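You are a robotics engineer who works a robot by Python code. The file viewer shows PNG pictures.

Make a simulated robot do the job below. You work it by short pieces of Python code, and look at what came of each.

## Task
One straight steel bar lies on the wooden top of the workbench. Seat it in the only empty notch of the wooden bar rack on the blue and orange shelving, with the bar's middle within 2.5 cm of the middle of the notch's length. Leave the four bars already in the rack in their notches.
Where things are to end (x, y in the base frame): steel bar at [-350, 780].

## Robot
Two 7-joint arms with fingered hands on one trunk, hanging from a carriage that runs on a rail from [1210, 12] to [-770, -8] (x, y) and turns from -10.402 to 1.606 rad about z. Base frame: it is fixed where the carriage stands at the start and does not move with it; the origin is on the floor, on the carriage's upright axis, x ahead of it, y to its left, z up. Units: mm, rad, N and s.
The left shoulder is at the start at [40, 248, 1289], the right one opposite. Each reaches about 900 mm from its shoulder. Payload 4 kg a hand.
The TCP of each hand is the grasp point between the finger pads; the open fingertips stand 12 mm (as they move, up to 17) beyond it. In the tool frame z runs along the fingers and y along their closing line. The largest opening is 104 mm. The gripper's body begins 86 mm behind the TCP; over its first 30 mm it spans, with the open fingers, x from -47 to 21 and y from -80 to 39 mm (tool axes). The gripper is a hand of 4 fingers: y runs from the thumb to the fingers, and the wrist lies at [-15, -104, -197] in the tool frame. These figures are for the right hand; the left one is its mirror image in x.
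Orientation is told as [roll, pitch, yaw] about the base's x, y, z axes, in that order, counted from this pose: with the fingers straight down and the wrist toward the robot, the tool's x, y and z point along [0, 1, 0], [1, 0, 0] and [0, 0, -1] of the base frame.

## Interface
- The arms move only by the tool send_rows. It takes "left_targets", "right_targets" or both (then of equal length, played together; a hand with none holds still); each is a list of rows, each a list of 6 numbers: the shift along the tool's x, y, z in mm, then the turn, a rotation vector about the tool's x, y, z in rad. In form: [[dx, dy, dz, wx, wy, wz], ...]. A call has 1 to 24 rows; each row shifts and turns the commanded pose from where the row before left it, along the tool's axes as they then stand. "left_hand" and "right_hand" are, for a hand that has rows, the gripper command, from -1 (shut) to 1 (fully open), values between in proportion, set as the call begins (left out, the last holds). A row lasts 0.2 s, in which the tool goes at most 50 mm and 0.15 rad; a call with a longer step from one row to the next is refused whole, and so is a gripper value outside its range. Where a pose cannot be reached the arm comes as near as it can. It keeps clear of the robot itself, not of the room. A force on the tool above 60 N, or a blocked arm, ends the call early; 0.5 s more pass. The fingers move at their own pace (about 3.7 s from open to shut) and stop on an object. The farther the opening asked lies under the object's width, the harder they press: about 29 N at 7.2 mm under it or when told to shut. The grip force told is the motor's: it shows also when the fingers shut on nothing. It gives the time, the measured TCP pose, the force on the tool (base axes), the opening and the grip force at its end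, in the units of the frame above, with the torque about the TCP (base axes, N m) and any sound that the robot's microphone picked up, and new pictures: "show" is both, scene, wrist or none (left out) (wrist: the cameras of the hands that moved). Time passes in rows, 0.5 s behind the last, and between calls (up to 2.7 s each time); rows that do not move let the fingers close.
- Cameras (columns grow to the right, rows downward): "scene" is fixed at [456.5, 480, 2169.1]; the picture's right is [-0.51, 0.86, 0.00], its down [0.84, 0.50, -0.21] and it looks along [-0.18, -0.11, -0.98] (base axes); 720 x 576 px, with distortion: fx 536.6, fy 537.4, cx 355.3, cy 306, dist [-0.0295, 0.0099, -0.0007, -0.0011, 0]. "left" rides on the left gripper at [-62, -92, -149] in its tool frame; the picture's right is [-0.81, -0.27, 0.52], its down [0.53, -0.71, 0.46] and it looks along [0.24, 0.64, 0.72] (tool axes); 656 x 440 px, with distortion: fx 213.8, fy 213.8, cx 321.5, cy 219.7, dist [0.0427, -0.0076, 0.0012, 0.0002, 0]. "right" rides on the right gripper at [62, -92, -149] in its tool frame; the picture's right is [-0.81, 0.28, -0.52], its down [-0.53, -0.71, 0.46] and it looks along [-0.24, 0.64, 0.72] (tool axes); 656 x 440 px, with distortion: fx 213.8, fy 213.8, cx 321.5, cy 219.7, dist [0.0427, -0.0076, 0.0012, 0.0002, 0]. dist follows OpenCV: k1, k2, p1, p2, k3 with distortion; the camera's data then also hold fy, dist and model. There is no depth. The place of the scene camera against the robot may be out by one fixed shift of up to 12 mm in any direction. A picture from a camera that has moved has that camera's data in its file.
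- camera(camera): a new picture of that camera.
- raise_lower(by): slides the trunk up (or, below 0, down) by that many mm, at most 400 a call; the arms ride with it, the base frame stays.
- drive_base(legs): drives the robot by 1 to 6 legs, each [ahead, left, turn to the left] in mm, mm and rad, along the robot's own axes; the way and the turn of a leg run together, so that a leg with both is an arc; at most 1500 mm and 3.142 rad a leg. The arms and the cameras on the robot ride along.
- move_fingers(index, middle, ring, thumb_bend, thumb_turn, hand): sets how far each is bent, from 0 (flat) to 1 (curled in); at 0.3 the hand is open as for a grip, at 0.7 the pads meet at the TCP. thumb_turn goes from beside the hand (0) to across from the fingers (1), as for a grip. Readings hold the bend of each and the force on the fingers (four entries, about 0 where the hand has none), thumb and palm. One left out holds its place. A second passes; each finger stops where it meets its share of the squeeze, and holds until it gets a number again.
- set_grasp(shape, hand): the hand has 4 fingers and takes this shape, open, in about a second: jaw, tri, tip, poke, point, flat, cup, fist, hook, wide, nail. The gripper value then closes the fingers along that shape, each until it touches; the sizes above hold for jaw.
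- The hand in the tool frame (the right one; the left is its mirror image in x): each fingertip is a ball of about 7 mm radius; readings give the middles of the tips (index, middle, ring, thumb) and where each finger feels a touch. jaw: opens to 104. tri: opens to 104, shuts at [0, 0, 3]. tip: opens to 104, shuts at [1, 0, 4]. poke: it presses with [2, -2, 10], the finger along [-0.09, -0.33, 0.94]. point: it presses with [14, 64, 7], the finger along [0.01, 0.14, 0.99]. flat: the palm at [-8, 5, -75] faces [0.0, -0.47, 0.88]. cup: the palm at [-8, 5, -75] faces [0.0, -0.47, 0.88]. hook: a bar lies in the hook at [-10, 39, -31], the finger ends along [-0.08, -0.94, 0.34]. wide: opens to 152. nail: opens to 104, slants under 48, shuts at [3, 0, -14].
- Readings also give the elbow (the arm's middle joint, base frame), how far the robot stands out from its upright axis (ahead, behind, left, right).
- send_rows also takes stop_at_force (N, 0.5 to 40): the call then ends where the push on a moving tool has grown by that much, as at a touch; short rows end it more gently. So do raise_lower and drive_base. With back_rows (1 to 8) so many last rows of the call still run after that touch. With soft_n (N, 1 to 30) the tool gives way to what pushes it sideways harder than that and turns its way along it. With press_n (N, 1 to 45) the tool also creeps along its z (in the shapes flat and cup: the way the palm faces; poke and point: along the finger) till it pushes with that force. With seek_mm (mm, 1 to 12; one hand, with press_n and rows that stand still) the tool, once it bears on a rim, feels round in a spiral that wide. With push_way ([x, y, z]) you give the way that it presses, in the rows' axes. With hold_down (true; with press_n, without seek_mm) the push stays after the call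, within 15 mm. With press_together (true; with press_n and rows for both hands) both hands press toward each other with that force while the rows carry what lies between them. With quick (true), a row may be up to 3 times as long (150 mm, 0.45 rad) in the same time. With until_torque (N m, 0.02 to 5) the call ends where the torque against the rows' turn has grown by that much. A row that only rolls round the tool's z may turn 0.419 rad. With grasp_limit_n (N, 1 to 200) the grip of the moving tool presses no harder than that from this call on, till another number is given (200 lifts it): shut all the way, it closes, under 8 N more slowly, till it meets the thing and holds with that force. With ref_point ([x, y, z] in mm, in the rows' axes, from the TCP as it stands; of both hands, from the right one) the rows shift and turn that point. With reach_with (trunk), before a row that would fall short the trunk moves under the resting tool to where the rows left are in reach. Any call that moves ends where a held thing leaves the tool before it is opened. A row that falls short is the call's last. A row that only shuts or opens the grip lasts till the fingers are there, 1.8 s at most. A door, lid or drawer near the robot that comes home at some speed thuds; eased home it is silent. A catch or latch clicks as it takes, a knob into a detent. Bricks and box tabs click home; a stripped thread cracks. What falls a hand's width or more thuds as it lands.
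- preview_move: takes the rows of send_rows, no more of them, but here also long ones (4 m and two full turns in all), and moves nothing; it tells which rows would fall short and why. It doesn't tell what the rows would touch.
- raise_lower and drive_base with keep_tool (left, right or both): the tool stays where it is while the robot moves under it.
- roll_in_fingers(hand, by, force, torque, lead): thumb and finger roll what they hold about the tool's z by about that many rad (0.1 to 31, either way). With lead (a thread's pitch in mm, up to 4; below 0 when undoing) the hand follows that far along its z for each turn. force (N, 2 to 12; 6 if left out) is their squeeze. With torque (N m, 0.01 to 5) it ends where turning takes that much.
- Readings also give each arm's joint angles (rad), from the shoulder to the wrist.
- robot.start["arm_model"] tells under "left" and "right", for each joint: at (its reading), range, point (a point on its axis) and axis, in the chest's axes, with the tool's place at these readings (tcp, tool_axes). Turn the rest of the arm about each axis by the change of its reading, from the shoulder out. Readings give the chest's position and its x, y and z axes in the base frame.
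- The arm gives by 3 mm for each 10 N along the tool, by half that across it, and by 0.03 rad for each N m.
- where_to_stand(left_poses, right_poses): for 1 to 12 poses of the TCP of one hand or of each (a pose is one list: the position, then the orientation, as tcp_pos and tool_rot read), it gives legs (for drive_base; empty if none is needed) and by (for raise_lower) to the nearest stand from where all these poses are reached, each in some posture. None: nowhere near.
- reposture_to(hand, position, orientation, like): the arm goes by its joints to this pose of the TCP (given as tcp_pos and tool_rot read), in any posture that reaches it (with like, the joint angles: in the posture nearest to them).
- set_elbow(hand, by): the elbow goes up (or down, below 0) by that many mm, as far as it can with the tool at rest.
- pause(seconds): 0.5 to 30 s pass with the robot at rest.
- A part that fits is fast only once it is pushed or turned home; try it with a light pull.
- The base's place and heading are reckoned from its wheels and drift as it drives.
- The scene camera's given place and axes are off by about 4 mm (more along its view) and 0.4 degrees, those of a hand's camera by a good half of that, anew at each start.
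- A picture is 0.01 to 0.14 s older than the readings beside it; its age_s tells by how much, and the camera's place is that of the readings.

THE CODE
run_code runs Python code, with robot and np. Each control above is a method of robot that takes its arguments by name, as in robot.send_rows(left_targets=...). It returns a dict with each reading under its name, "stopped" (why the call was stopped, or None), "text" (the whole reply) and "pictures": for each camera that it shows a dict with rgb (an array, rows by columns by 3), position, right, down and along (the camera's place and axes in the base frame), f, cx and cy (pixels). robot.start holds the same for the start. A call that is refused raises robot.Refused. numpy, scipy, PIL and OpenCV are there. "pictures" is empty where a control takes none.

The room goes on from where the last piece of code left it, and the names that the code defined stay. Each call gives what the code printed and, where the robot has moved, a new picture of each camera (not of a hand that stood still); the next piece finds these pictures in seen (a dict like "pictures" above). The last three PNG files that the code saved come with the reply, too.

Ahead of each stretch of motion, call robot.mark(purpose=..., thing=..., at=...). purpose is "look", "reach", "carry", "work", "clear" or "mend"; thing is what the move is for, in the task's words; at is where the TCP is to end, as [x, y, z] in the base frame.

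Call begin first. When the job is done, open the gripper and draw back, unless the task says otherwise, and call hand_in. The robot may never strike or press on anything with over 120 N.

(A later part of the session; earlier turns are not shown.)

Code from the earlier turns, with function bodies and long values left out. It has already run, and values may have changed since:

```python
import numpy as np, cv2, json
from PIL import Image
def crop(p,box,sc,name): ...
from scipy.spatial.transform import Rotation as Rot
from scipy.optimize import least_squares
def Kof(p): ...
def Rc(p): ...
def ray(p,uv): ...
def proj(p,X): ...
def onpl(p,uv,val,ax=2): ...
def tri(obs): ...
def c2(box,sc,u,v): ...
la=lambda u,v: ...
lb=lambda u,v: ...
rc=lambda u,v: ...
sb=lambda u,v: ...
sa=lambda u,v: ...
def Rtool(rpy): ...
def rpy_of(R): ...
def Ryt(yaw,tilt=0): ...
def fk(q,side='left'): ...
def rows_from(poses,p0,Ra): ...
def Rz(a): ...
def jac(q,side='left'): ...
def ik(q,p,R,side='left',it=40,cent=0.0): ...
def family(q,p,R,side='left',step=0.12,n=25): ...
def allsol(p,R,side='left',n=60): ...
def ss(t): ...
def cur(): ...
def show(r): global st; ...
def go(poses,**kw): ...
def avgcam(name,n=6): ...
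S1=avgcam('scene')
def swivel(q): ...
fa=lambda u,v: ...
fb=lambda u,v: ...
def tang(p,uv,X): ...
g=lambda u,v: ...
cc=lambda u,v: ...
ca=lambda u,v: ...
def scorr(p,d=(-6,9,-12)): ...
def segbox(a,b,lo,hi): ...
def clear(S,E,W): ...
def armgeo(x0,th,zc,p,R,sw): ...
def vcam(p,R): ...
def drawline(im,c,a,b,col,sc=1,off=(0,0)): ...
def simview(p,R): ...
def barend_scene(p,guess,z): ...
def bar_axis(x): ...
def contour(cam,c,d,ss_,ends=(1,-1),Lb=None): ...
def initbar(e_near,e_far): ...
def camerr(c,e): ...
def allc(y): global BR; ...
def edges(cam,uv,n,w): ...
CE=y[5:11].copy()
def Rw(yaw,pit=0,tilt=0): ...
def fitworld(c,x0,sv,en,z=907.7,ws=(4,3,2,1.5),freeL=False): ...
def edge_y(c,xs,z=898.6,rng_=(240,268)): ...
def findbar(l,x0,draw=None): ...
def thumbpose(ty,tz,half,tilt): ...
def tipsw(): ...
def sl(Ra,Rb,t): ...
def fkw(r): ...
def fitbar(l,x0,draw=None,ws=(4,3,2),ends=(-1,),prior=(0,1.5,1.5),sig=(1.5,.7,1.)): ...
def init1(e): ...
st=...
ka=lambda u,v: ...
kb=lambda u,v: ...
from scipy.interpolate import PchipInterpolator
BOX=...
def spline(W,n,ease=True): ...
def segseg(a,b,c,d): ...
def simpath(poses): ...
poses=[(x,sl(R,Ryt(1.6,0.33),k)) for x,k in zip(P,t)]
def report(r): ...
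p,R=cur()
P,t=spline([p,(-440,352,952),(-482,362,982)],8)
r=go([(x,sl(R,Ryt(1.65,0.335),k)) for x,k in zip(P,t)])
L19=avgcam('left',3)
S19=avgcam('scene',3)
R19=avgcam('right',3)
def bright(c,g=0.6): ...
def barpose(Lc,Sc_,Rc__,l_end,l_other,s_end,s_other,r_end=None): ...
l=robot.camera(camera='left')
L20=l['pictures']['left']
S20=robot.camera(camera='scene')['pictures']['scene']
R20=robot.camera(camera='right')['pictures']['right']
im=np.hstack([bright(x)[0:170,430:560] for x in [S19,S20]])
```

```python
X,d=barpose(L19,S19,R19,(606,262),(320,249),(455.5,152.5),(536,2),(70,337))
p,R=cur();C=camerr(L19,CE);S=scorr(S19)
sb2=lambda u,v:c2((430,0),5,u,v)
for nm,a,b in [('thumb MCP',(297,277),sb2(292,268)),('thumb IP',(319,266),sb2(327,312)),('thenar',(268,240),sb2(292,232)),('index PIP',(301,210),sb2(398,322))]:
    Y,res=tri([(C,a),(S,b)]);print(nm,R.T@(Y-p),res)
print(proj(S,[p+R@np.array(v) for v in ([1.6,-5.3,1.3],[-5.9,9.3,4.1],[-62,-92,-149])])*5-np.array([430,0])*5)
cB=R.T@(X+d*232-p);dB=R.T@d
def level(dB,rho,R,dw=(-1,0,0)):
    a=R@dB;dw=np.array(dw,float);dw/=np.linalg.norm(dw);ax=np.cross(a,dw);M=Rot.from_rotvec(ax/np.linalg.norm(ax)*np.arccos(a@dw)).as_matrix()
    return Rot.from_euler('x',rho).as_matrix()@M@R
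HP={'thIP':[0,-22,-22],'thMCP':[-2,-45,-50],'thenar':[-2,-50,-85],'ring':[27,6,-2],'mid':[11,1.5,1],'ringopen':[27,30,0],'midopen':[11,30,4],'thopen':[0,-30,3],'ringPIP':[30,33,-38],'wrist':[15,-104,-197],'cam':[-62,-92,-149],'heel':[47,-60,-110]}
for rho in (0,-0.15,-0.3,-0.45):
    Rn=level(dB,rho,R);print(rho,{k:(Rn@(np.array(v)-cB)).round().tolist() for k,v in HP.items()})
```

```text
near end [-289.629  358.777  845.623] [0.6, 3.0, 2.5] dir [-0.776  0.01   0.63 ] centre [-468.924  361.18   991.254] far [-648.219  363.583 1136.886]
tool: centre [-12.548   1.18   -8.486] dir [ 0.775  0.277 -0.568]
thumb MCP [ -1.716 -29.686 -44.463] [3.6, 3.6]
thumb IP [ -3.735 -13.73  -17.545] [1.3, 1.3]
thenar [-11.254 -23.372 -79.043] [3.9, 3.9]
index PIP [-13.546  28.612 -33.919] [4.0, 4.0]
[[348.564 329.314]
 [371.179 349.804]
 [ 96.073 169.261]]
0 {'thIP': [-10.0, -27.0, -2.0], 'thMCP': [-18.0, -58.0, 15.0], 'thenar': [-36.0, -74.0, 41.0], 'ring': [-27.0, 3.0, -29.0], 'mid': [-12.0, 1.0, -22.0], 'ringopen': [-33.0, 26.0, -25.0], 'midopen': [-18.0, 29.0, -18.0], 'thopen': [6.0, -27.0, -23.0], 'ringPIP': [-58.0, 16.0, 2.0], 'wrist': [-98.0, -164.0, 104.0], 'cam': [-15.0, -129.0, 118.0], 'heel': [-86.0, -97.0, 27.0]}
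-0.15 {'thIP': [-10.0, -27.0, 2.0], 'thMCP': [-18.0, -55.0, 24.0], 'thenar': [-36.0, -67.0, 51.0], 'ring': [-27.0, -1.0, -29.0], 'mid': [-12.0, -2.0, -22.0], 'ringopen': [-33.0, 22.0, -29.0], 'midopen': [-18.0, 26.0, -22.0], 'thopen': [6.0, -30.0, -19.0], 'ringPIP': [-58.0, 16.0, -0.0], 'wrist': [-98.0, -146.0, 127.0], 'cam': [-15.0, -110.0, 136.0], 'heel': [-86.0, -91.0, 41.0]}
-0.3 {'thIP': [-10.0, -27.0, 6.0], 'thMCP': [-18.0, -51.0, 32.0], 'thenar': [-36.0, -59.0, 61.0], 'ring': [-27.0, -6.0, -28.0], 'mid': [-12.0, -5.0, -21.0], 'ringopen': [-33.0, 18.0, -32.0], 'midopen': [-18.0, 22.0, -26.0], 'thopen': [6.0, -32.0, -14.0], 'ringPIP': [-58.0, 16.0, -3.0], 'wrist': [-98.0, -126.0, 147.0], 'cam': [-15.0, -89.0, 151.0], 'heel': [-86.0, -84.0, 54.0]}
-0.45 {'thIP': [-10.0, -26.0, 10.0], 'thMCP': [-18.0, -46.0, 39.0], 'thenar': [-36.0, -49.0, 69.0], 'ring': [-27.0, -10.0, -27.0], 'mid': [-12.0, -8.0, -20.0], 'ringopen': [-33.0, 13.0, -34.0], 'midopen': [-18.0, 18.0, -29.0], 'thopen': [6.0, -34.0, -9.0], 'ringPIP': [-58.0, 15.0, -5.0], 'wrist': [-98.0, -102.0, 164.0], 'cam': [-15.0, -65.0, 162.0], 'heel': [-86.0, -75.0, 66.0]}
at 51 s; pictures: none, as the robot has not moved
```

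```python
def simpath(poses,every=1):
    Cx=np.array(st['chest axes']).T;c=np.array(st['chest position']);q=np.array(st['left_joint angles'])
    for i,(p,R) in enumerate(poses):
        q,e=ik(q,Cx.T@(p-c),Cx.T@R);P=fk(q)[2]@Cx.T+c;a,b=p+R@(cB+dB*232),p+R@(cB-dB*232)
        if i%every==every-1: print(p.round(),q.round(2),'e%.3f sw%.0f'%(e,swivel(q)),P[3].round(),'%.0f %s'%clear(P[1],P[3],P[5]),'bar-arm %.0f'%segseg(a,b,P[3],P[5]),'bar-box %.0f'%min(segbox(a,b,np.array(lo),np.array(hi))-9 for lo,hi in BOX.values()))
p,R=cur();c0=p+R@cB
RL=level(dB,-0.2,R);RL2=level(dB,-0.33,R)
P,t=spline([c0,(-490,378,1035)],11)
seg1=[(x-sl(R,RL,k)@cB,sl(R,RL,k)) for x,k in zip(P,t)]
P,t=spline([(-490,378,1035),(-492,430,1058),(-490,540,1062),(-400,705,1058),(-350,781,1040),(-350,781,999)],16)
seg2=[(x-sl(RL,RL2,k)@cB,sl(RL,RL2,k)) for x,k in zip(P,t)]
simpath(seg1+seg2);print(robot.preview_move(left_targets=rows_from(seg1+seg2[1::2],p,R))['text'])
```

```text
[-482.  362.  984.] [-0.23  0.21 -0.4   2.   -0.88 -1.93  1.69] e0.000 sw8 [-827.  292. 1122.] 134 upper:ua bar-arm 116 bar-box 79
[-483.  363.  987.] [-0.26  0.22 -0.38  2.03 -0.87 -1.9   1.72] e0.000 sw8 [-835.  293. 1124.] 134 upper:ua bar-arm 116 bar-box 79
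[-484.  365.  990.] [-0.29  0.23 -0.37  2.07 -0.85 -1.87  1.77] e0.000 sw8 [-846.  293. 1126.] 134 upper:ua bar-arm 117 bar-box 77
[-486.  366.  994.] [-0.34  0.23 -0.35  2.12 -0.84 -1.82  1.83] e0.000 sw8 [-858.  294. 1130.] 133 upper:ua bar-arm 120 bar-box 77
[-487.  368.  999.] [-0.38  0.24 -0.33  2.17 -0.82 -1.77  1.9 ] e0.000 sw8 [-872.  295. 1134.] 133 upper:ua bar-arm 126 bar-box 75
[-489.  370. 1003.] [-0.43  0.25 -0.31  2.21 -0.8  -1.71  1.97] e0.000 sw8 [-887.  296. 1140.] 132 upper:ua bar-arm 134 bar-box 74
[-490.  371. 1008.] [-0.48  0.26 -0.29  2.25 -0.79 -1.65  2.04] e0.000 sw8 [-901.  297. 1146.] 130 upper:ua bar-arm 144 bar-box 75
[-491.  373. 1012.] [-0.52  0.27 -0.27  2.28 -0.78 -1.6   2.11] e0.000 sw9 [-913.  298. 1152.] 129 upper:ua bar-arm 154 bar-box 72
[-492.  374. 1016.] [-0.56  0.28 -0.25  2.3  -0.77 -1.55  2.17] e0.000 sw9 [-924.  299. 1157.] 128 upper:ua bar-arm 163 bar-box 70
[-493.  375. 1019.] [-0.59  0.28 -0.24  2.32 -0.77 -1.51  2.22] e0.000 sw10 [-931.  300. 1162.] 127 upper:ua bar-arm 171 bar-box 68
[-494.  376. 1021.] [-0.6   0.28 -0.23  2.32 -0.77 -1.49  2.25] e0.000 sw10 [-936.  300. 1164.] 127 upper:ua bar-arm 175 bar-box 67
[-494.  386. 1027.] [-0.61  0.3  -0.2   2.34 -0.73 -1.48  2.23] e0.000 sw13 [-937.  305. 1166.] 124 upper:ua bar-arm 175 bar-box 58
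[-495.  403. 1037.] [-0.62  0.32 -0.14  2.37 -0.67 -1.48  2.2 ] e0.000 sw17 [-939.  314. 1170.] 118 upper:ua bar-arm 176 bar-box 44
[-496.  427. 1044.] [-0.62  0.35 -0.05  2.38 -0.58 -1.46  2.17] e0.000 sw24 [-941.  324. 1174.] 111 upper:ua bar-arm 179 bar-box 29
[-495.  458. 1046.] [-0.63  0.38  0.04  2.37 -0.48 -1.42  2.15] e0.000 sw31 [-942.  337. 1179.] 102 upper:ua bar-arm 185 bar-box 25
[-495.  494. 1047.] [-0.63  0.42  0.15  2.34 -0.36 -1.37  2.11] e0.000 sw38 [-942.  352. 1184.] 82 upper:wr bar-arm 192 bar-box 25
[-494.  532. 1048.] [-0.63  0.46  0.25  2.28 -0.25 -1.32  2.08] e0.000 sw44 [-940.  367. 1190.] 61 upper:wr bar-arm 195 bar-box 41
[-487.  570. 1048.] [-0.6   0.51  0.32  2.21 -0.14 -1.28  2.04] e0.000 sw48 [-930.  384. 1192.] 50 upper:wr bar-arm 195 bar-box 41
[-469.  607. 1047.] [-0.52  0.56  0.35  2.1  -0.06 -1.25  2.  ] e0.000 sw49 [-909.  404. 1192.] 49 upper:wr bar-arm 195 bar-box 40
[-445.  643. 1046.] [-0.41  0.62  0.34  1.96  0.01 -1.22  1.96] e0.000 sw50 [-880.  426. 1192.] 44 upper:ua bar-arm 195 bar-box 39
[-419.  678. 1045.] [-0.29  0.68  0.31  1.81  0.07 -1.18  1.93] e0.000 sw50 [-850.  444. 1195.] 32 upper:ua bar-arm 195 bar-box 38
[-398.  711. 1043.] [-0.17  0.72  0.27  1.66  0.12 -1.14  1.89] e0.000 sw50 [-821.  459. 1200.] 21 upper:ua bar-arm 195 bar-box 36
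[-373.  748. 1039.] [-0.02  0.76  0.2   1.47  0.16 -1.07  1.84] e0.000 sw49 [-785.  473. 1208.] 10 upper:ua bar-arm 195 bar-box 32
[-356.  773. 1031.] [ 0.1   0.77  0.14  1.31  0.18 -1.01  1.79] e0.000 sw48 [-757.  479. 1214.] 4 upper:ua bar-arm 195 bar-box 24
[-354.  777. 1020.] [ 0.13  0.76  0.13  1.26  0.18 -0.98  1.78] e0.000 sw47 [-750.  478. 1213.] 5 upper:ua bar-arm 195 bar-box 13
[-354.  777. 1000.] [ 0.15  0.74  0.11  1.2   0.16 -0.93  1.79] e0.000 sw47 [-745.  473. 1210.] 9 upper:ua bar-arm 195 bar-box -7
[-354.  777.  985.] [ 0.16  0.73  0.1   1.16  0.15 -0.89  1.79] e0.000 sw47 [-741.  470. 1207.] 12 upper:ua bar-arm 195 bar-box -9
every row is in reach
left fingertips at the last pose, as now bent (base frame): [[-347.0, 788.0, 985.0], [-360.0, 776.0, 978.0], [-375.0, 775.0, 971.0], [-351.0, 772.0, 984.0]]
at 51 s; pictures: scene
```

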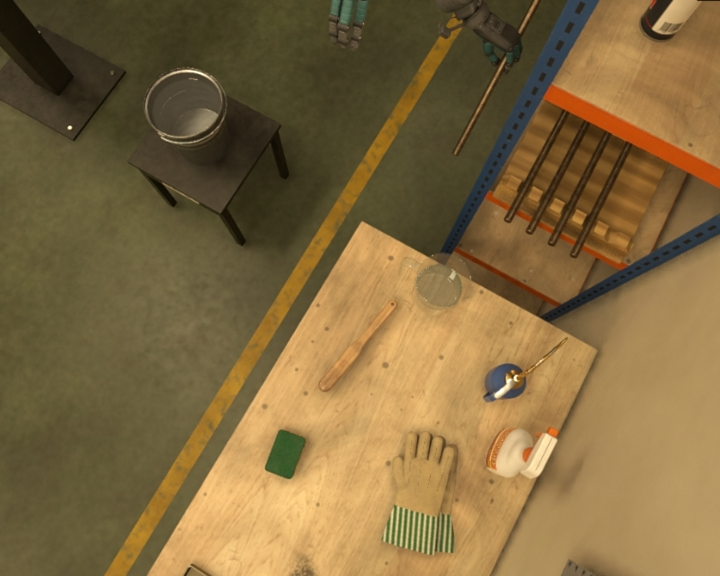

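```python
robot.mark(purpose='mend',thing='steel bar',at=[-494,376,1021])
r=go(seg1);report(r)
L21=avgcam('left',3);S21=avgcam('scene',3);R21=avgcam('right',3);T21=cur()
Image.fromarray(np.hstack([bright(L21),bright(R21)])).save('a.png');crop(bright(S21),(420,0,580,180),5,'b.png')
```

```text
stopped None
time_s 53.3
left_tcp_pos [-493.2, 376.7, 1020.7]
left_tool_rot [-0.639, -0.011, 1.849]
left_ft_force [0.4, 0.1, -10.7]
left_ft_torque [-0.01, 0.05, -0.03]
left_grip_width 2.3
left_grip_force 29.2
left_finger forces [20.5, 0.3, 1.1, 0.0, 24.8, 0.0]
left_fingertips [[-5.9, 9.3, 4.1], [11.0, 1.5, 1.1], [27.1, 5.7, -3.1], [1.3, -5.1, 1.1]]
left_joint angles [-0.604, 0.276, -0.222, 2.325, -0.77, -1.473, 2.238]
left_elbow [-935.7, 297.5, 1166.7]
robot x, y, heading [-766.7, -7.5, 0.173]
stands out [719.0, 188.0, 395.0, 336.0]
chest position [-766.6, -7.5, 1438.7]
sw 10 clear (np.float64(128.19149181225745), 'upper:ua') fk [-492.2  376.9 1020.7] [[-7.0, 8.6, -3.3], None, [32.8, 24.7, -44.1], [-1.5, -4.0, -6.3]] []
at 53 s; pictures: scene, left, a.png, b.png
```

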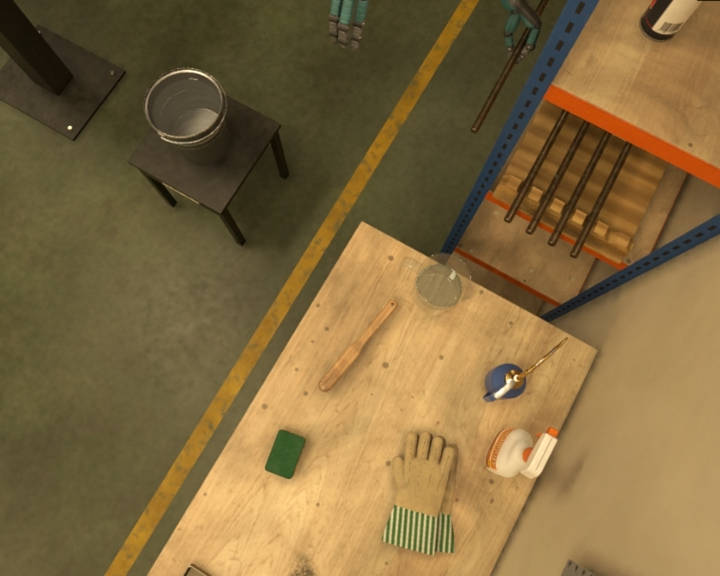

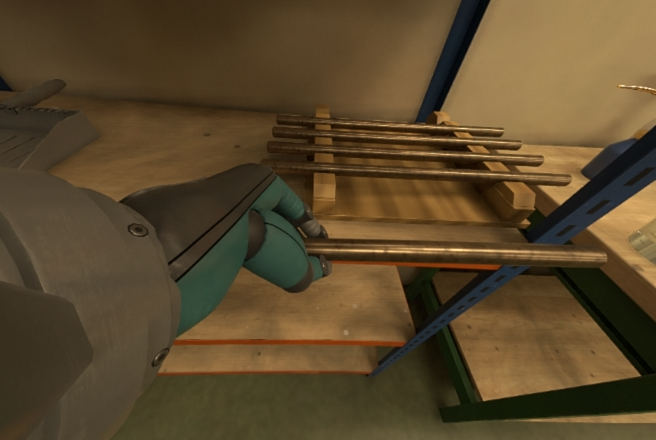

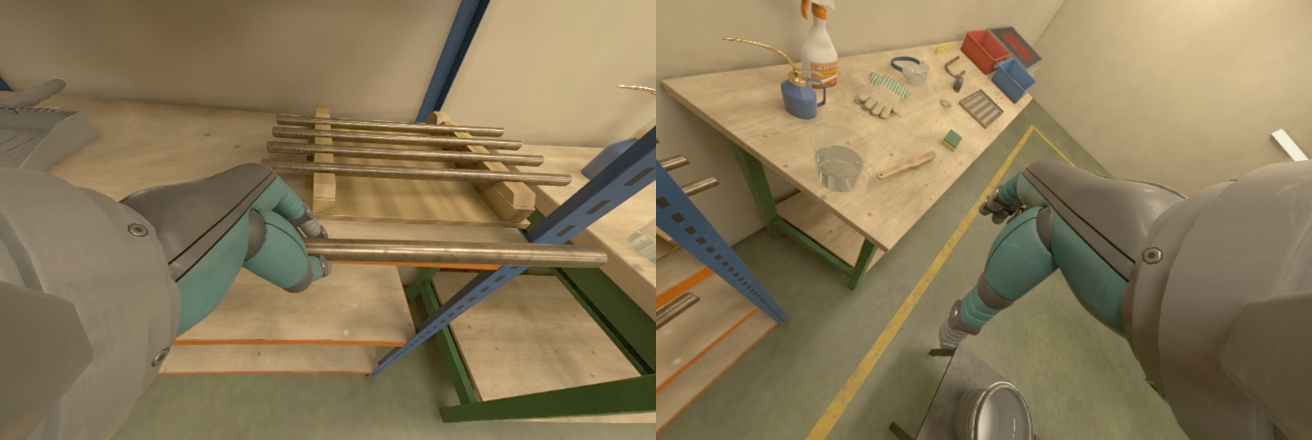

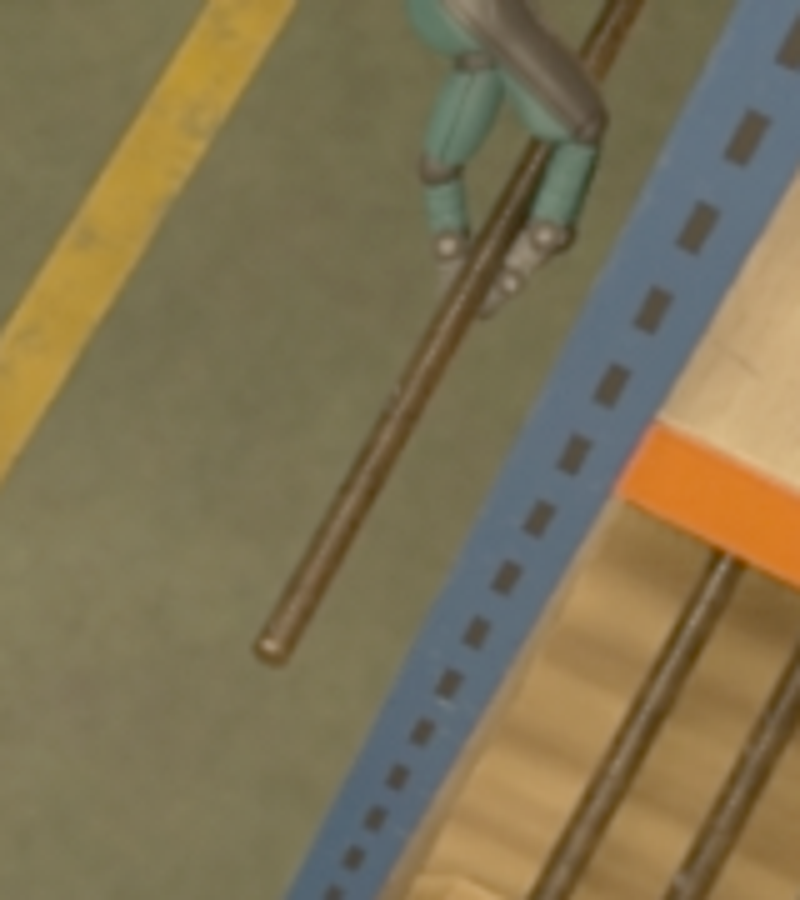

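```python
crop(bright(L21),(250,95,420,225),7,'a.png');crop(bright(L21),(415,95,620,275),6,'b.png');crop(bright(R21),(0,130,100,330),5,'c.png')
C=camerr(L21,CE)
print('dustpan',[onpl(C,uv,z).round() for uv,z in (((101,137),947),((45,168),947),((80,111),1000),((62,84),1040))])
print('post',[onpl(C,uv,448,1).round() for uv in ((525,237),(560,243))],onpl(C,(525,237),488,1))
```

```text
dustpan [array([-918.,  690.,  947.]), array([-928.,  580.,  947.]), array([-909.,  676., 1000.]), array([-908.,  677., 1040.])]
post [array([-238.,  448.,  982.]), array([-187.,  448.,  973.])] [-176.482  488.     936.826]
at 53 s; pictures: a.png, b.png, c.png
```

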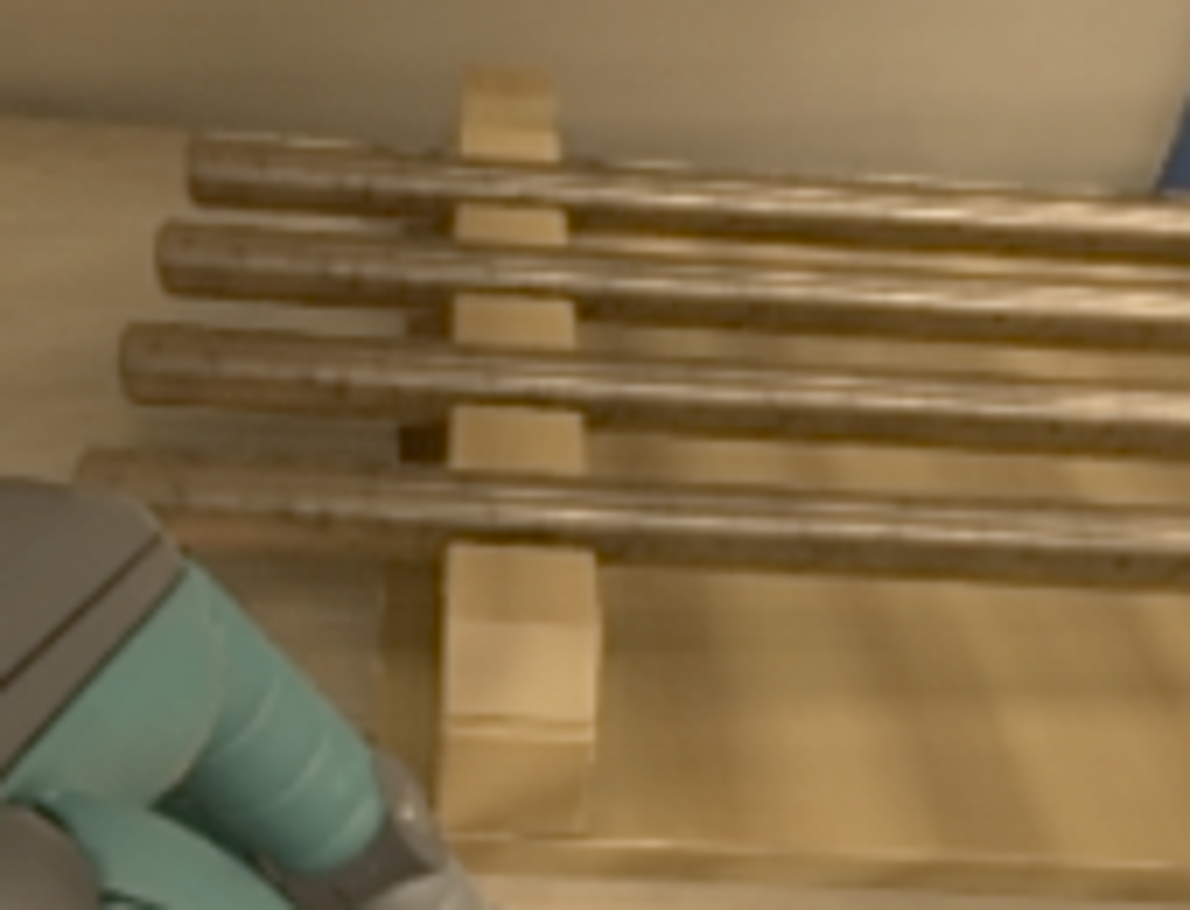

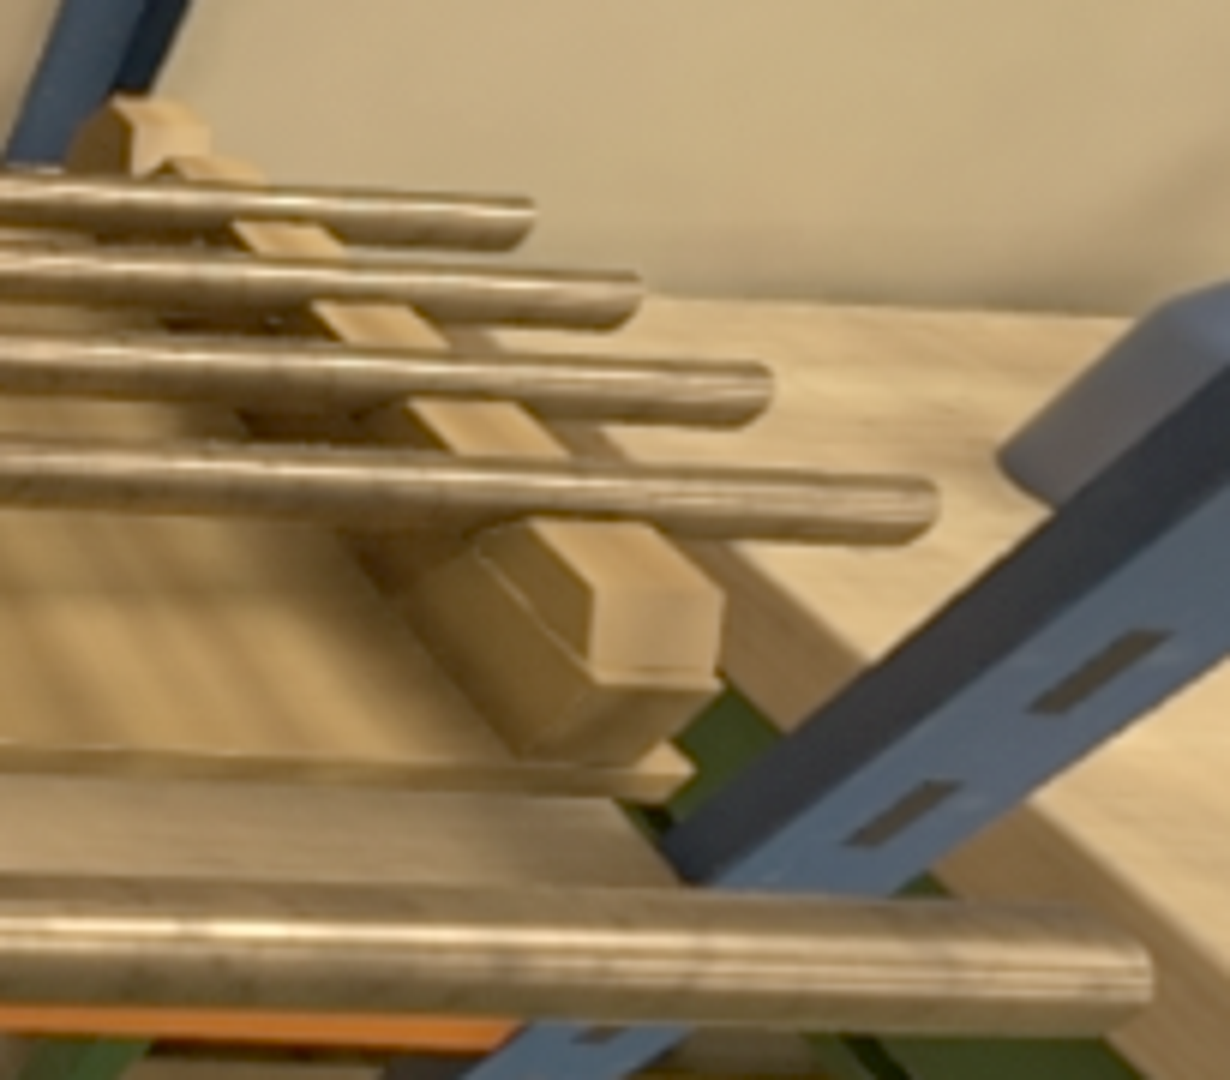

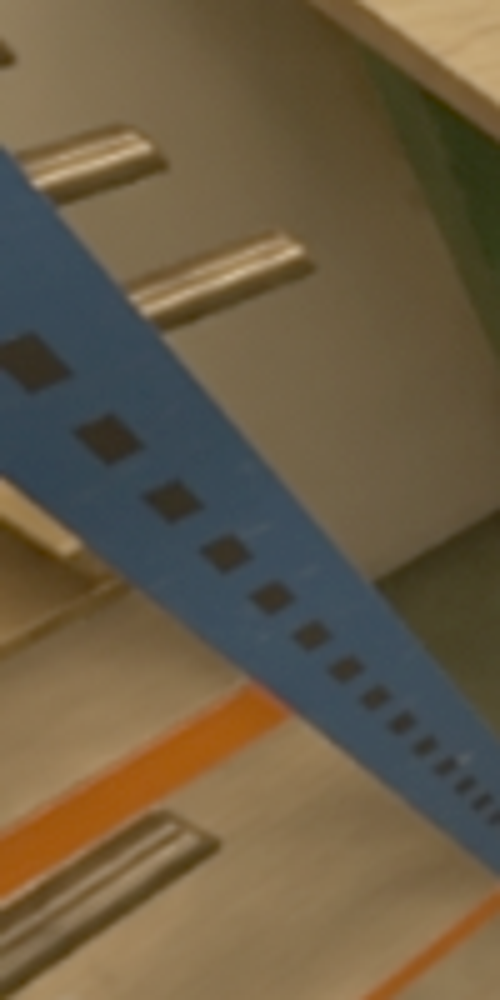

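```python
ma=lambda u,v:c2((250,95),7,u,v); mb=lambda u,v:c2((415,95),6,u,v); mc=lambda u,v:c2((0,130),5,u,v); ms=lambda u,v:c2((420,0),5,u,v)
def rackpt(y,i,t):
    return np.array([y[0],y[1],y[3]])+Rz(y[4])@[t,(i-4)*y[2],0]+[0,0,y[5]*t]
LV={'21':L21,'19':L19}
OBS=[('21',('r',i,232),mb(*uv)) for i,uv in enumerate([(906,511),(744,396),(616,301),(512,225)])]
OBS+=[('21',('r',i,-232),ma(*uv)) for i,uv in [(3,(198,168)),(2,(168,258)),(1,(133,363))]]
OBS+=[('S',('r',i,232),ca(*uv)) for i,uv in enumerate([(340,346),(449,403),(559,462),(671,522)])]
OBS+=[('S',('line',i,-100),cc(*uv)) for i,uv in enumerate([(327,560),(433,610),(541,665),(648,712)])]
OBS+=[('R',('r',0,232),mc(296,249)),('R',('r',1,232),mc(146,145))]
OBS+=[('21',('h','21'),mb(1118,985)),('S',('h','21'),ms(272,646)),('R',('h','21'),mc(196,829))]
OBS+=[('19',('h','19'),(606,262)),('S',('h','19'),sb2(130,768)),('R',('h','19'),(70,337))]
def bundle():
    keys=list(LV);nv=len(keys)
    H0={k:tri([((scorr(S1) if c=='S' else R21 if c=='R' else camerr(LV[c],CE)),uv) for c,o,uv in OBS if o==('h',k)])[0] for k in keys if sum(o==('h',k) for c,o,uv in OBS)>1}
    hk=list(H0)
    y0=np.r_[-350,781,56,999,0,0,np.zeros(18),np.zeros(6*nv),np.concatenate([H0[k] for k in hk])]
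    def cams(y):
        D={'S':camerr(scorr(S1),y[6:12]),'R':camerr(R21,y[12:18])}
        for j,k in enumerate(keys): D[k]=camerr(LV[k],CE+y[18:24]+y[24+6*j:30+6*j])
        return D
    def f(y):
        D=cams(y);out=[]
        for c,o,uv in OBS:
            if o[0]=='h': j=24+6*nv+3*hk.index(o[1]);e=proj(D[c],y[j:j+3])[0]-uv
            else:
                e=proj(D[c],rackpt(y,o[1],o[2]))[0]-uv
                if o[0]=='line':
                    t=proj(D[c],rackpt(y,o[1],o[2]+5))[0]-uv-e;t/=np.linalg.norm(t);e=e-t*(e@t)
            out.append(e/(0.4 if c=='S' else 0.7))
        return np.r_[np.concatenate(out),y[5]/.001,y[6:9]/6,y[9:12]/.006,y[12:15]/2.5,y[15:18]/.005,y[18:21]/1.8,y[21:24]/.003,y[24:24+6*nv]/np.tile([.8,.8,.8,.002,.002,.002],nv)]
    o=least_squares(f,y0,x_scale='jac');y=o.x;cov=np.linalg.inv(o.jac.T@o.jac)
    print('rack xc,y5,pitch,z,yaw',y[:6],'+-',np.sqrt(np.diag(cov))[:6],'rms',np.std(o.fun[:2*len(OBS)]),'max',abs(o.fun).max())
    return y,cams(y),{k:y[24+6*nv+3*j:27+6*nv+3*j] for j,k in enumerate(hk)}
Y,D,H=bundle();print(H)
def heldline(k,l_end,l_other,s_end,s_other):
    n1=np.cross(ray(D[k],l_end)[1],ray(D[k],l_other)[1]);n2=np.cross(ray(D['S'],s_end)[1],ray(D['S'],s_other)[1]);d=np.cross(n1,n2);d/=np.linalg.norm(d);d*=-np.sign(d[0])
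    p,R=cur();X=H[k];print('dir',d,'centre',X+232*d,'far',X+464*d,'tool',R.T@(X+232*d-p),R.T@d);return R.T@(X+232*d-p),R.T@d
cB,dB=heldline('21',mb(1118,985),(335,250),ms(272,646),ms(623,5))
print('post',[onpl(D['21'],mb(*uv),448,1).round() for uv in ((712,885),(1228,470),(890,893),(1228,650))],[onpl(D['21'],mb(*uv),-226,0).round() for uv in ((665,838),(1228,365))])
print('comb',[onpl(D['21'],mb(*uv),1005).round(1) for uv in ((592,585),(724,592),(112,97),(178,101),(165,157),(245,162))],[onpl(D['21'],ma(*uv),1005).round(1) for uv in ((445,620),(600,625),(466,65),(550,68),(462,130),(557,133))])
print('board top',onpl(D['21'],mb(525,757),508,1),onpl(D['21'],mb(595,682),508,1),onpl(D['21'],mb(525,757),-221,0))
```

```text
rack xc,y5,pitch,z,yaw [-351.432  777.946   56.4    999.594    0.018   -0.   ] +- [2.083 2.351 0.327 1.895 0.004 0.001] rms 0.4340629675816565 max 1.4253761707769286
{'21': array([-256.366,  383.946, 1033.119]), '19': array([-287.283,  359.516,  842.425])}
dir [-0.999 -0.035  0.023] centre [-488.162  375.8   1038.441] far [-719.958  367.654 1043.764] tool [-14.285  -2.054 -11.518] [ 0.767  0.241 -0.595]
post [array([-223.,  448.,  975.]), array([-226.,  448., 1078.]), array([-185.,  448.,  975.]), array([-188.,  448., 1044.])] [array([-226.,  459.,  976.]), array([-226.,  460., 1089.])]
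comb [array([-230.3,  510.8, 1005. ]), array([-199.9,  510.7, 1005. ]), array([-231.2,  811.7, 1005. ]), array([-205. ,  811.8, 1005. ]), array([-232.9,  753.9, 1005. ]), array([-203.8,  753.7, 1005. ])] [array([-505.9,  506.4, 1005. ]), array([-476.2,  507.7, 1005. ]), array([-505.9,  802.2, 1005. ]), array([-478.6,  805.6, 1005. ]), array([-506.4,  747.8, 1005. ]), array([-477.8,  751.2, 1005. ])]
board top [-210.221  508.     951.915] [-211.636  508.     978.407] [-221.     499.568  960.051]
at 53 s; pictures: none, as the robot has not moved
```

```python
robot.mark(purpose='carry',thing='steel bar',at=[-356,777,982])
p,R=cur();c0=p+R@cB
dw=Rz(0.016)@[-1,0,0]
RL2=level(dB,-0.10,R,dw)
P,t=spline([c0,(-492,425,1054),(-492,520,1058),(-480,580,1058),(-452,632,1056)],12)
seg=[(x-sl(R,RL2,k)@cB,sl(R,RL2,k)) for x,k in zip(P,t)]
simpath(seg,2)
r=go(seg);report(r)
L22=avgcam('left',3);S22=avgcam('scene',3);R22=avgcam('right',3);T22=cur()
crop(bright(L22),(0,0,656,440),2,'a.png');crop(bright(S22),(490,90,690,280),5,'b.png')
```

```text
[-496.  401. 1031.] [-0.63  0.31 -0.14  2.36 -0.68 -1.46  2.21] e0.000 sw17 [-942.  310. 1169.] 121 upper:ua bar-arm 165 bar-box 42
[-497.  448. 1038.] [-0.65  0.37  0.02  2.37 -0.51 -1.4   2.17] e0.000 sw29 [-947.  331. 1179.] 106 upper:ua bar-arm 173 bar-box 25
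[-497.  507. 1040.] [-0.66  0.43  0.2   2.31 -0.31 -1.31  2.12] e0.000 sw42 [-948.  356. 1189.] 78 upper:wr bar-arm 185 bar-box 32
[-489.  565. 1040.] [-0.63  0.51  0.33  2.21 -0.13 -1.23  2.06] e0.000 sw49 [-937.  383. 1196.] 57 upper:wr bar-arm 185 bar-box 35
[-471.  609. 1039.] [-0.55  0.58  0.37  2.08 -0.01 -1.19  2.02] e0.000 sw52 [-916.  407. 1197.] 53 upper:ua bar-arm 185 bar-box 35
[-457.  631. 1038.] [-0.49  0.61  0.37  2.    0.04 -1.17  1.99] e0.000 sw52 [-899.  420. 1197.] 45 upper:ua bar-arm 185 bar-box 35
stopped None
time_s 56.7
left_tcp_pos [-456.4, 628.9, 1037.7]
left_tool_rot [-0.634, 0.093, 1.831]
left_ft_force [0.3, -0.4, -10.0]
left_ft_torque [-0.04, 0.07, 0.01]
left_grip_width 2.6
left_grip_force 29.3
left_finger forces [22.0, 0.8, 0.6, 0.1, 24.7, 0.0]
left_fingertips [[-6.2, 8.6, 4.4], [10.6, 1.5, -0.2], [27.4, 2.7, -2.8], [0.2, -4.3, 1.5]]
left_joint angles [-0.489, 0.618, 0.361, 2.0, 0.035, -1.166, 2.0]
left_elbow [-898.7, 421.8, 1197.4]
robot x, y, heading [-766.8, -7.5, 0.173]
stands out [719.0, 115.0, 618.0, 337.0]
chest position [-766.8, -7.8, 1438.8]
sw 52 clear (np.float64(44.30571096188788), 'upper:ua') fk [-455.9  628.7 1037.2] [[-7.9, 9.1, -3.2], [8.1, 13.3, -14.7], [32.6, 23.8, -44.5], [-1.6, -4.0, -5.5]] []
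at 57 s; pictures: scene, left, a.png, b.png
```

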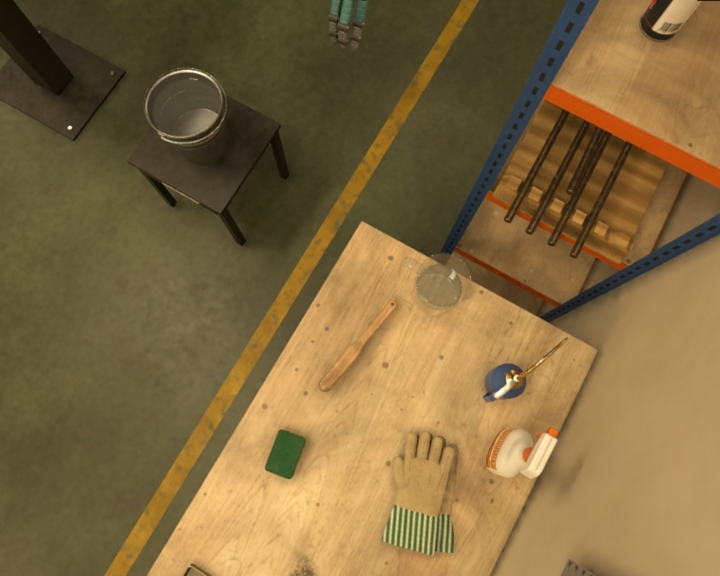

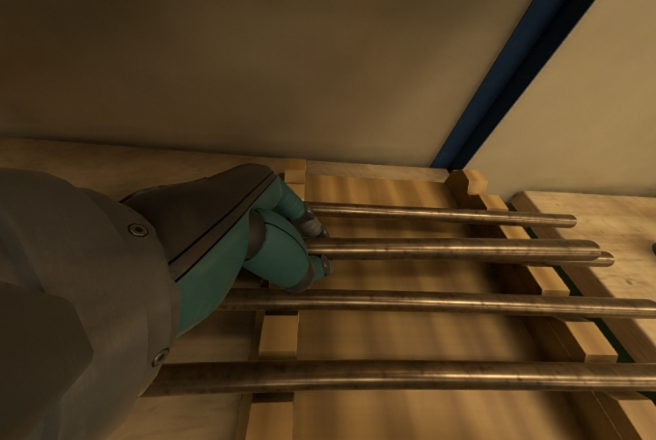

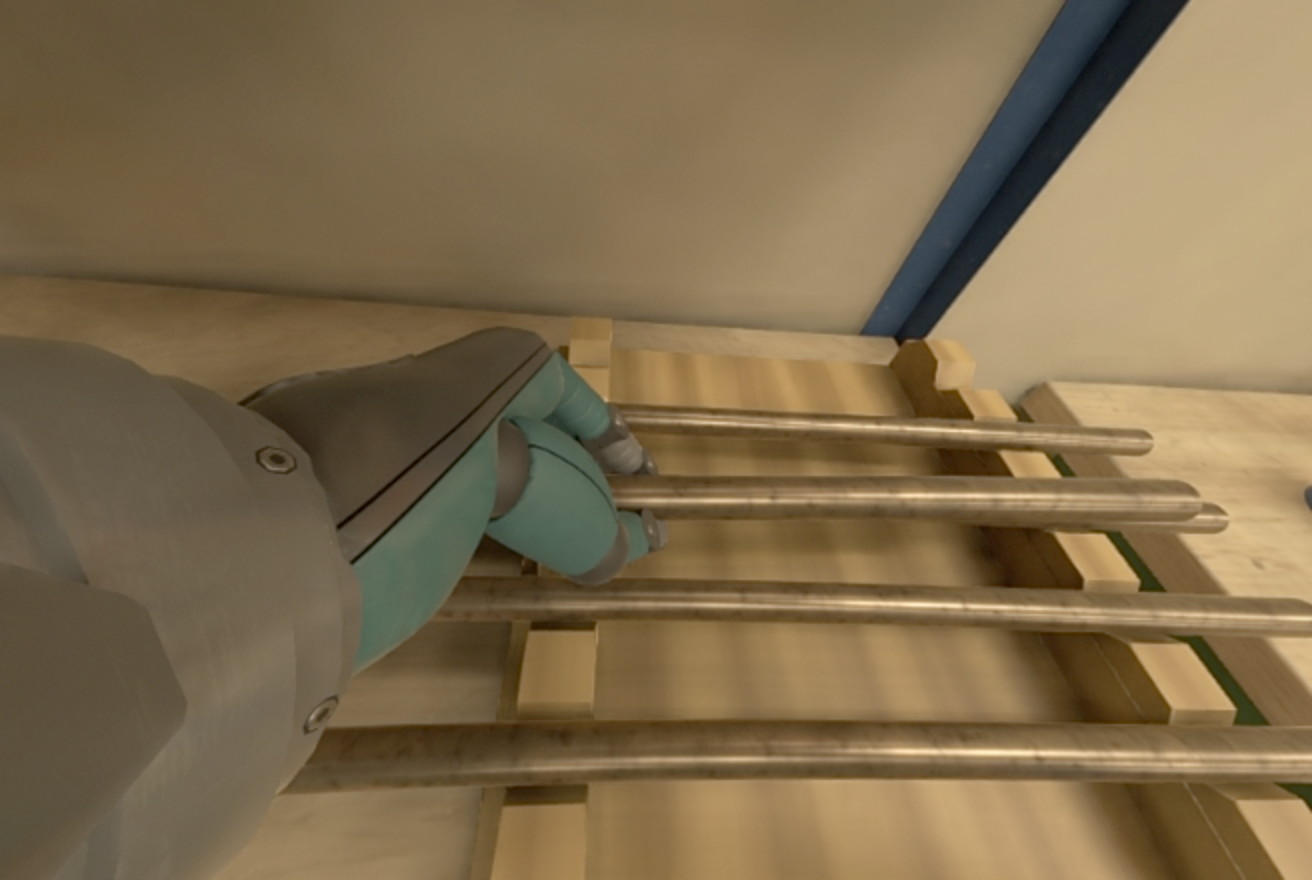

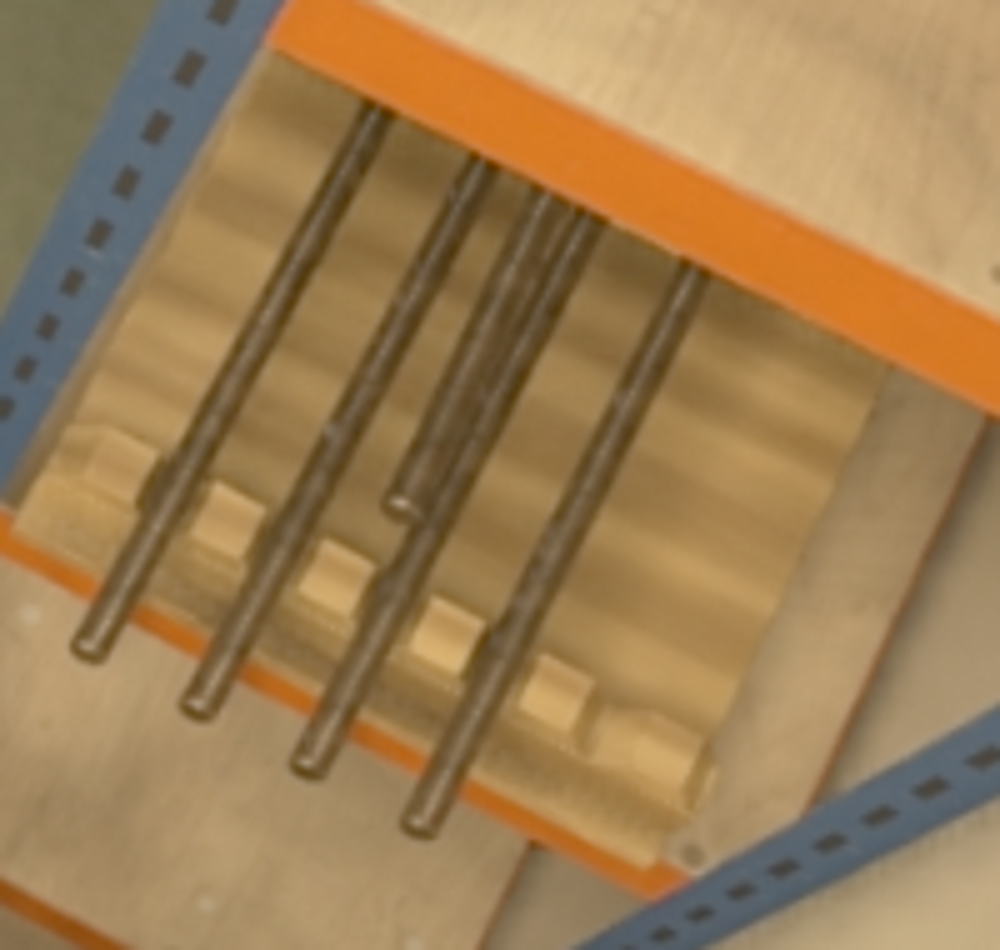

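```python
f2=lambda u,v:c2((0,0),2,u,v); s5=lambda u,v:c2((490,90),5,u,v)
LV['22']=L22
OBS+=[('22',('r',3,232),f2(1141,442)),('22',('r',2,232),f2(1213,518)),('22',('line',3,-100),f2(640,417)),('22',('line',1,-150),f2(500,599)),('22',('line',1,200),f2(1250,618)),('22',('line',0,-200),f2(400,757)),('22',('line',0,150),f2(1280,755)),
 ('22',('h','22'),f2(1185,502)),('S',('h','22'),s5(404,505))]
def bundle():
    keys=list(LV);nv=len(keys)
    H0={k:tri([((scorr(S1) if c=='S' else R21 if c=='R' else camerr(LV[c],CE)),uv) for c,o,uv in OBS if o==('h',k)])[0] for k in keys if sum(o==('h',k) for c,o,uv in OBS)>1}
    hk=list(H0)
    y0=np.r_[-350,781,56,999,0,0,np.zeros(18),np.zeros(6*nv),np.concatenate([H0[k] for k in hk])]
    def cams(y):
        D={'S':camerr(scorr(S1),y[6:12]),'R':camerr(R21,y[12:18])}
        for j,k in enumerate(keys): D[k]=camerr(LV[k],CE+y[18:24]+y[24+6*j:30+6*j])
        return D
    def f(y):
        D=cams(y);out=[]
        for c,o,uv in OBS:
            if o[0]=='h': j=24+6*nv+3*hk.index(o[1]);e=proj(D[c],y[j:j+3])[0]-uv
            elif o[0]=='line':
                a=rackpt(y,o[1],0);b=rackpt(y,o[1],1)-a;oo,dd=ray(D[c],uv);tt=np.linalg.lstsq(np.c_[b,-dd],oo-a,rcond=None)[0][0]
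                e=proj(D[c],a+b*tt)[0]-uv
            else: e=proj(D[c],rackpt(y,o[1],o[2]))[0]-uv
            out.append(e/(0.4 if c=='S' else 0.7))
        return np.r_[np.concatenate(out),y[5]/.001,y[6:9]/6,y[9:12]/.006,y[12:15]/2.5,y[15:18]/.005,y[18:21]/1.8,y[21:24]/.003,y[24:24+6*nv]/np.tile([.8,.8,.8,.003,.003,.003],nv)]
    o=least_squares(f,y0,x_scale='jac');y=o.x;cov=np.linalg.inv(o.jac.T@o.jac)
    print('rack xc,y5,pitch,z,yaw',y[:6],'+-',np.sqrt(np.diag(cov))[:6],'rms',np.std(o.fun[:2*len(OBS)]),'max',abs(o.fun).max(),'mount',CE+y[18:24])
    return y,cams(y),{k:y[24+6*nv+3*j:27+6*nv+3*j] for j,k in enumerate(hk)}
Y,D,H=bundle();print(H)
cB,dB=heldline('22',f2(1185,502),f2(670,497),s5(404,505),s5(552,200))
p,R=cur();c0=p+R@cB;RL3=level(dB,-0.03,R,Rz(Y[4])@[-1,0,0])
P,t=spline([c0,(-400,710,1054),(Y[0],Y[1],1035),(Y[0],Y[1],1000)],6)
seg=[(x-sl(R,RL3,k)@cB,sl(R,RL3,k)) for x,k in zip(P,t)]
simpath(seg)
keep=st
for dz in (-70,-100):
    Cx=np.array(keep['chest axes']).T;c=np.array(keep['chest position']);q=np.array(keep['left_joint angles'])
    for d_ in np.linspace(0,dz,8): q,e=ik(q,Cx.T@(p-c-[0,0,d_]),Cx.T@R)
    st=dict(keep);st['chest position']=c+[0,0,dz];st['left_joint angles']=q;print(dz);simpath([(p,R)]+seg)
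st=keep
```

```text
rack xc,y5,pitch,z,yaw [-350.905  779.85    56.474  998.236    0.01     0.   ] +- [2.023 1.944 0.231 1.673 0.003 0.001] rms 0.5203421880363972 max 2.0430149729961045 mount [-2.241  0.747 -1.649  0.003 -0.005  0.004]
{'21': array([-257.756,  383.806, 1033.099]), '19': array([-288.693,  359.531,  843.275]), '22': array([-220.796,  643.566, 1053.806])}
dir [-0.999 -0.026 -0.035] centre [-452.578  637.636 1045.673] far [-684.359  631.706 1037.541] tool [-9.9    6.686 -3.435] [ 0.791  0.235 -0.565]
[-444.  646. 1042.] [-0.44  0.65  0.36  1.95  0.07 -1.17  1.98] e0.000 sw53 [-886.  432. 1199.] 37 upper:ua bar-arm 200 bar-box 24
[-422.  676. 1046.] [-0.33  0.71  0.33  1.82  0.13 -1.15  1.94] e0.000 sw53 [-859.  451. 1203.] 24 upper:ua bar-arm 200 bar-box 29
[-393.  716. 1045.] [-0.18  0.78  0.26  1.64  0.19 -1.1   1.88] e0.000 sw53 [-822.  471. 1211.] 10 upper:ua bar-arm 200 bar-box 29
[-361.  762. 1036.] [ 0.04  0.81  0.14  1.37  0.24 -1.01  1.81] e0.000 sw52 [-774.  485. 1220.] -2 upper:ua bar-arm 200 bar-box 21
[-355.  771. 1017.] [ 0.1   0.8   0.1   1.27  0.23 -0.96  1.79] e0.000 sw51 [-759.  484. 1219.] -0 upper:ua bar-arm 200 bar-box 3
[-355.  771.  992.] [ 0.13  0.77  0.07  1.2   0.21 -0.9   1.79] e0.000 sw51 [-752.  478. 1213.] 5 upper:ua bar-arm 200 bar-box -9
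-70
[-456.  629. 1038.] [-0.5   0.68  0.47  2.13  0.15 -1.33  1.94] e0.000 sw52 [-899.  438. 1141.] 56 upper:wr bar-arm 200 bar-box 21
[-444.  646. 1042.] [-0.44  0.71  0.46  2.07  0.19 -1.32  1.93] e0.000 sw53 [-885.  450. 1144.] 51 upper:wr bar-arm 200 bar-box 24
[-422.  676. 1046.] [-0.34  0.78  0.43  1.94  0.24 -1.3   1.9 ] e0.000 sw53 [-859.  469. 1150.] 46 upper:wr bar-arm 200 bar-box 29
[-393.  716. 1045.] [-0.19  0.86  0.34  1.76  0.29 -1.25  1.86] e0.000 sw54 [-825.  489. 1162.] 45 upper:ua bar-arm 200 bar-box 29
[-361.  762. 1036.] [ 0.02  0.91  0.19  1.5   0.33 -1.15  1.8 ] e0.000 sw54 [-782.  505. 1174.] 33 upper:ua bar-arm 200 bar-box 21
[-355.  771. 1017.] [ 0.07  0.89  0.14  1.42  0.33 -1.1   1.78] e0.000 sw54 [-771.  503. 1172.] 35 upper:ua bar-arm 200 bar-box 3
[-355.  771.  992.] [ 0.08  0.87  0.12  1.37  0.3  -1.06  1.78] e0.000 sw54 [-768.  498. 1165.] 40 upper:ua bar-arm 200 bar-box -9
-100
[-456.  629. 1038.] [-0.49  0.7   0.52  2.18  0.2  -1.39  1.92] e0.000 sw52 [-896.  446. 1116.] 56 upper:wr bar-arm 195 bar-box 21
[-444.  646. 1042.] [-0.43  0.74  0.51  2.11  0.24 -1.39  1.91] e0.000 sw52 [-882.  458. 1120.] 51 upper:wr bar-arm 196 bar-box 24
[-422.  676. 1046.] [-0.33  0.81  0.47  1.98  0.28 -1.36  1.88] e0.000 sw53 [-857.  477. 1128.] 46 upper:wr bar-arm 199 bar-box 29
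[-393.  716. 1045.] [-0.19  0.89  0.37  1.8   0.34 -1.31  1.85] e0.000 sw54 [-825.  498. 1142.] 45 upper:wr bar-arm 200 bar-box 29
[-361.  762. 1036.] [ 0.02  0.95  0.21  1.55  0.38 -1.21  1.8 ] e0.000 sw55 [-784.  514. 1156.] 48 upper:ua bar-arm 200 bar-box 21
[-355.  771. 1017.] [ 0.07  0.94  0.16  1.47  0.37 -1.16  1.78] e0.000 sw55 [-774.  512. 1154.] 50 upper:ua bar-arm 200 bar-box 3
[-355.  771.  992.] [ 0.07  0.92  0.13  1.43  0.35 -1.11  1.79] e0.000 sw55 [-772.  507. 1147.] 54 upper:ua bar-arm 200 bar-box -9
at 57 s; pictures: none, as the robot has not moved
```

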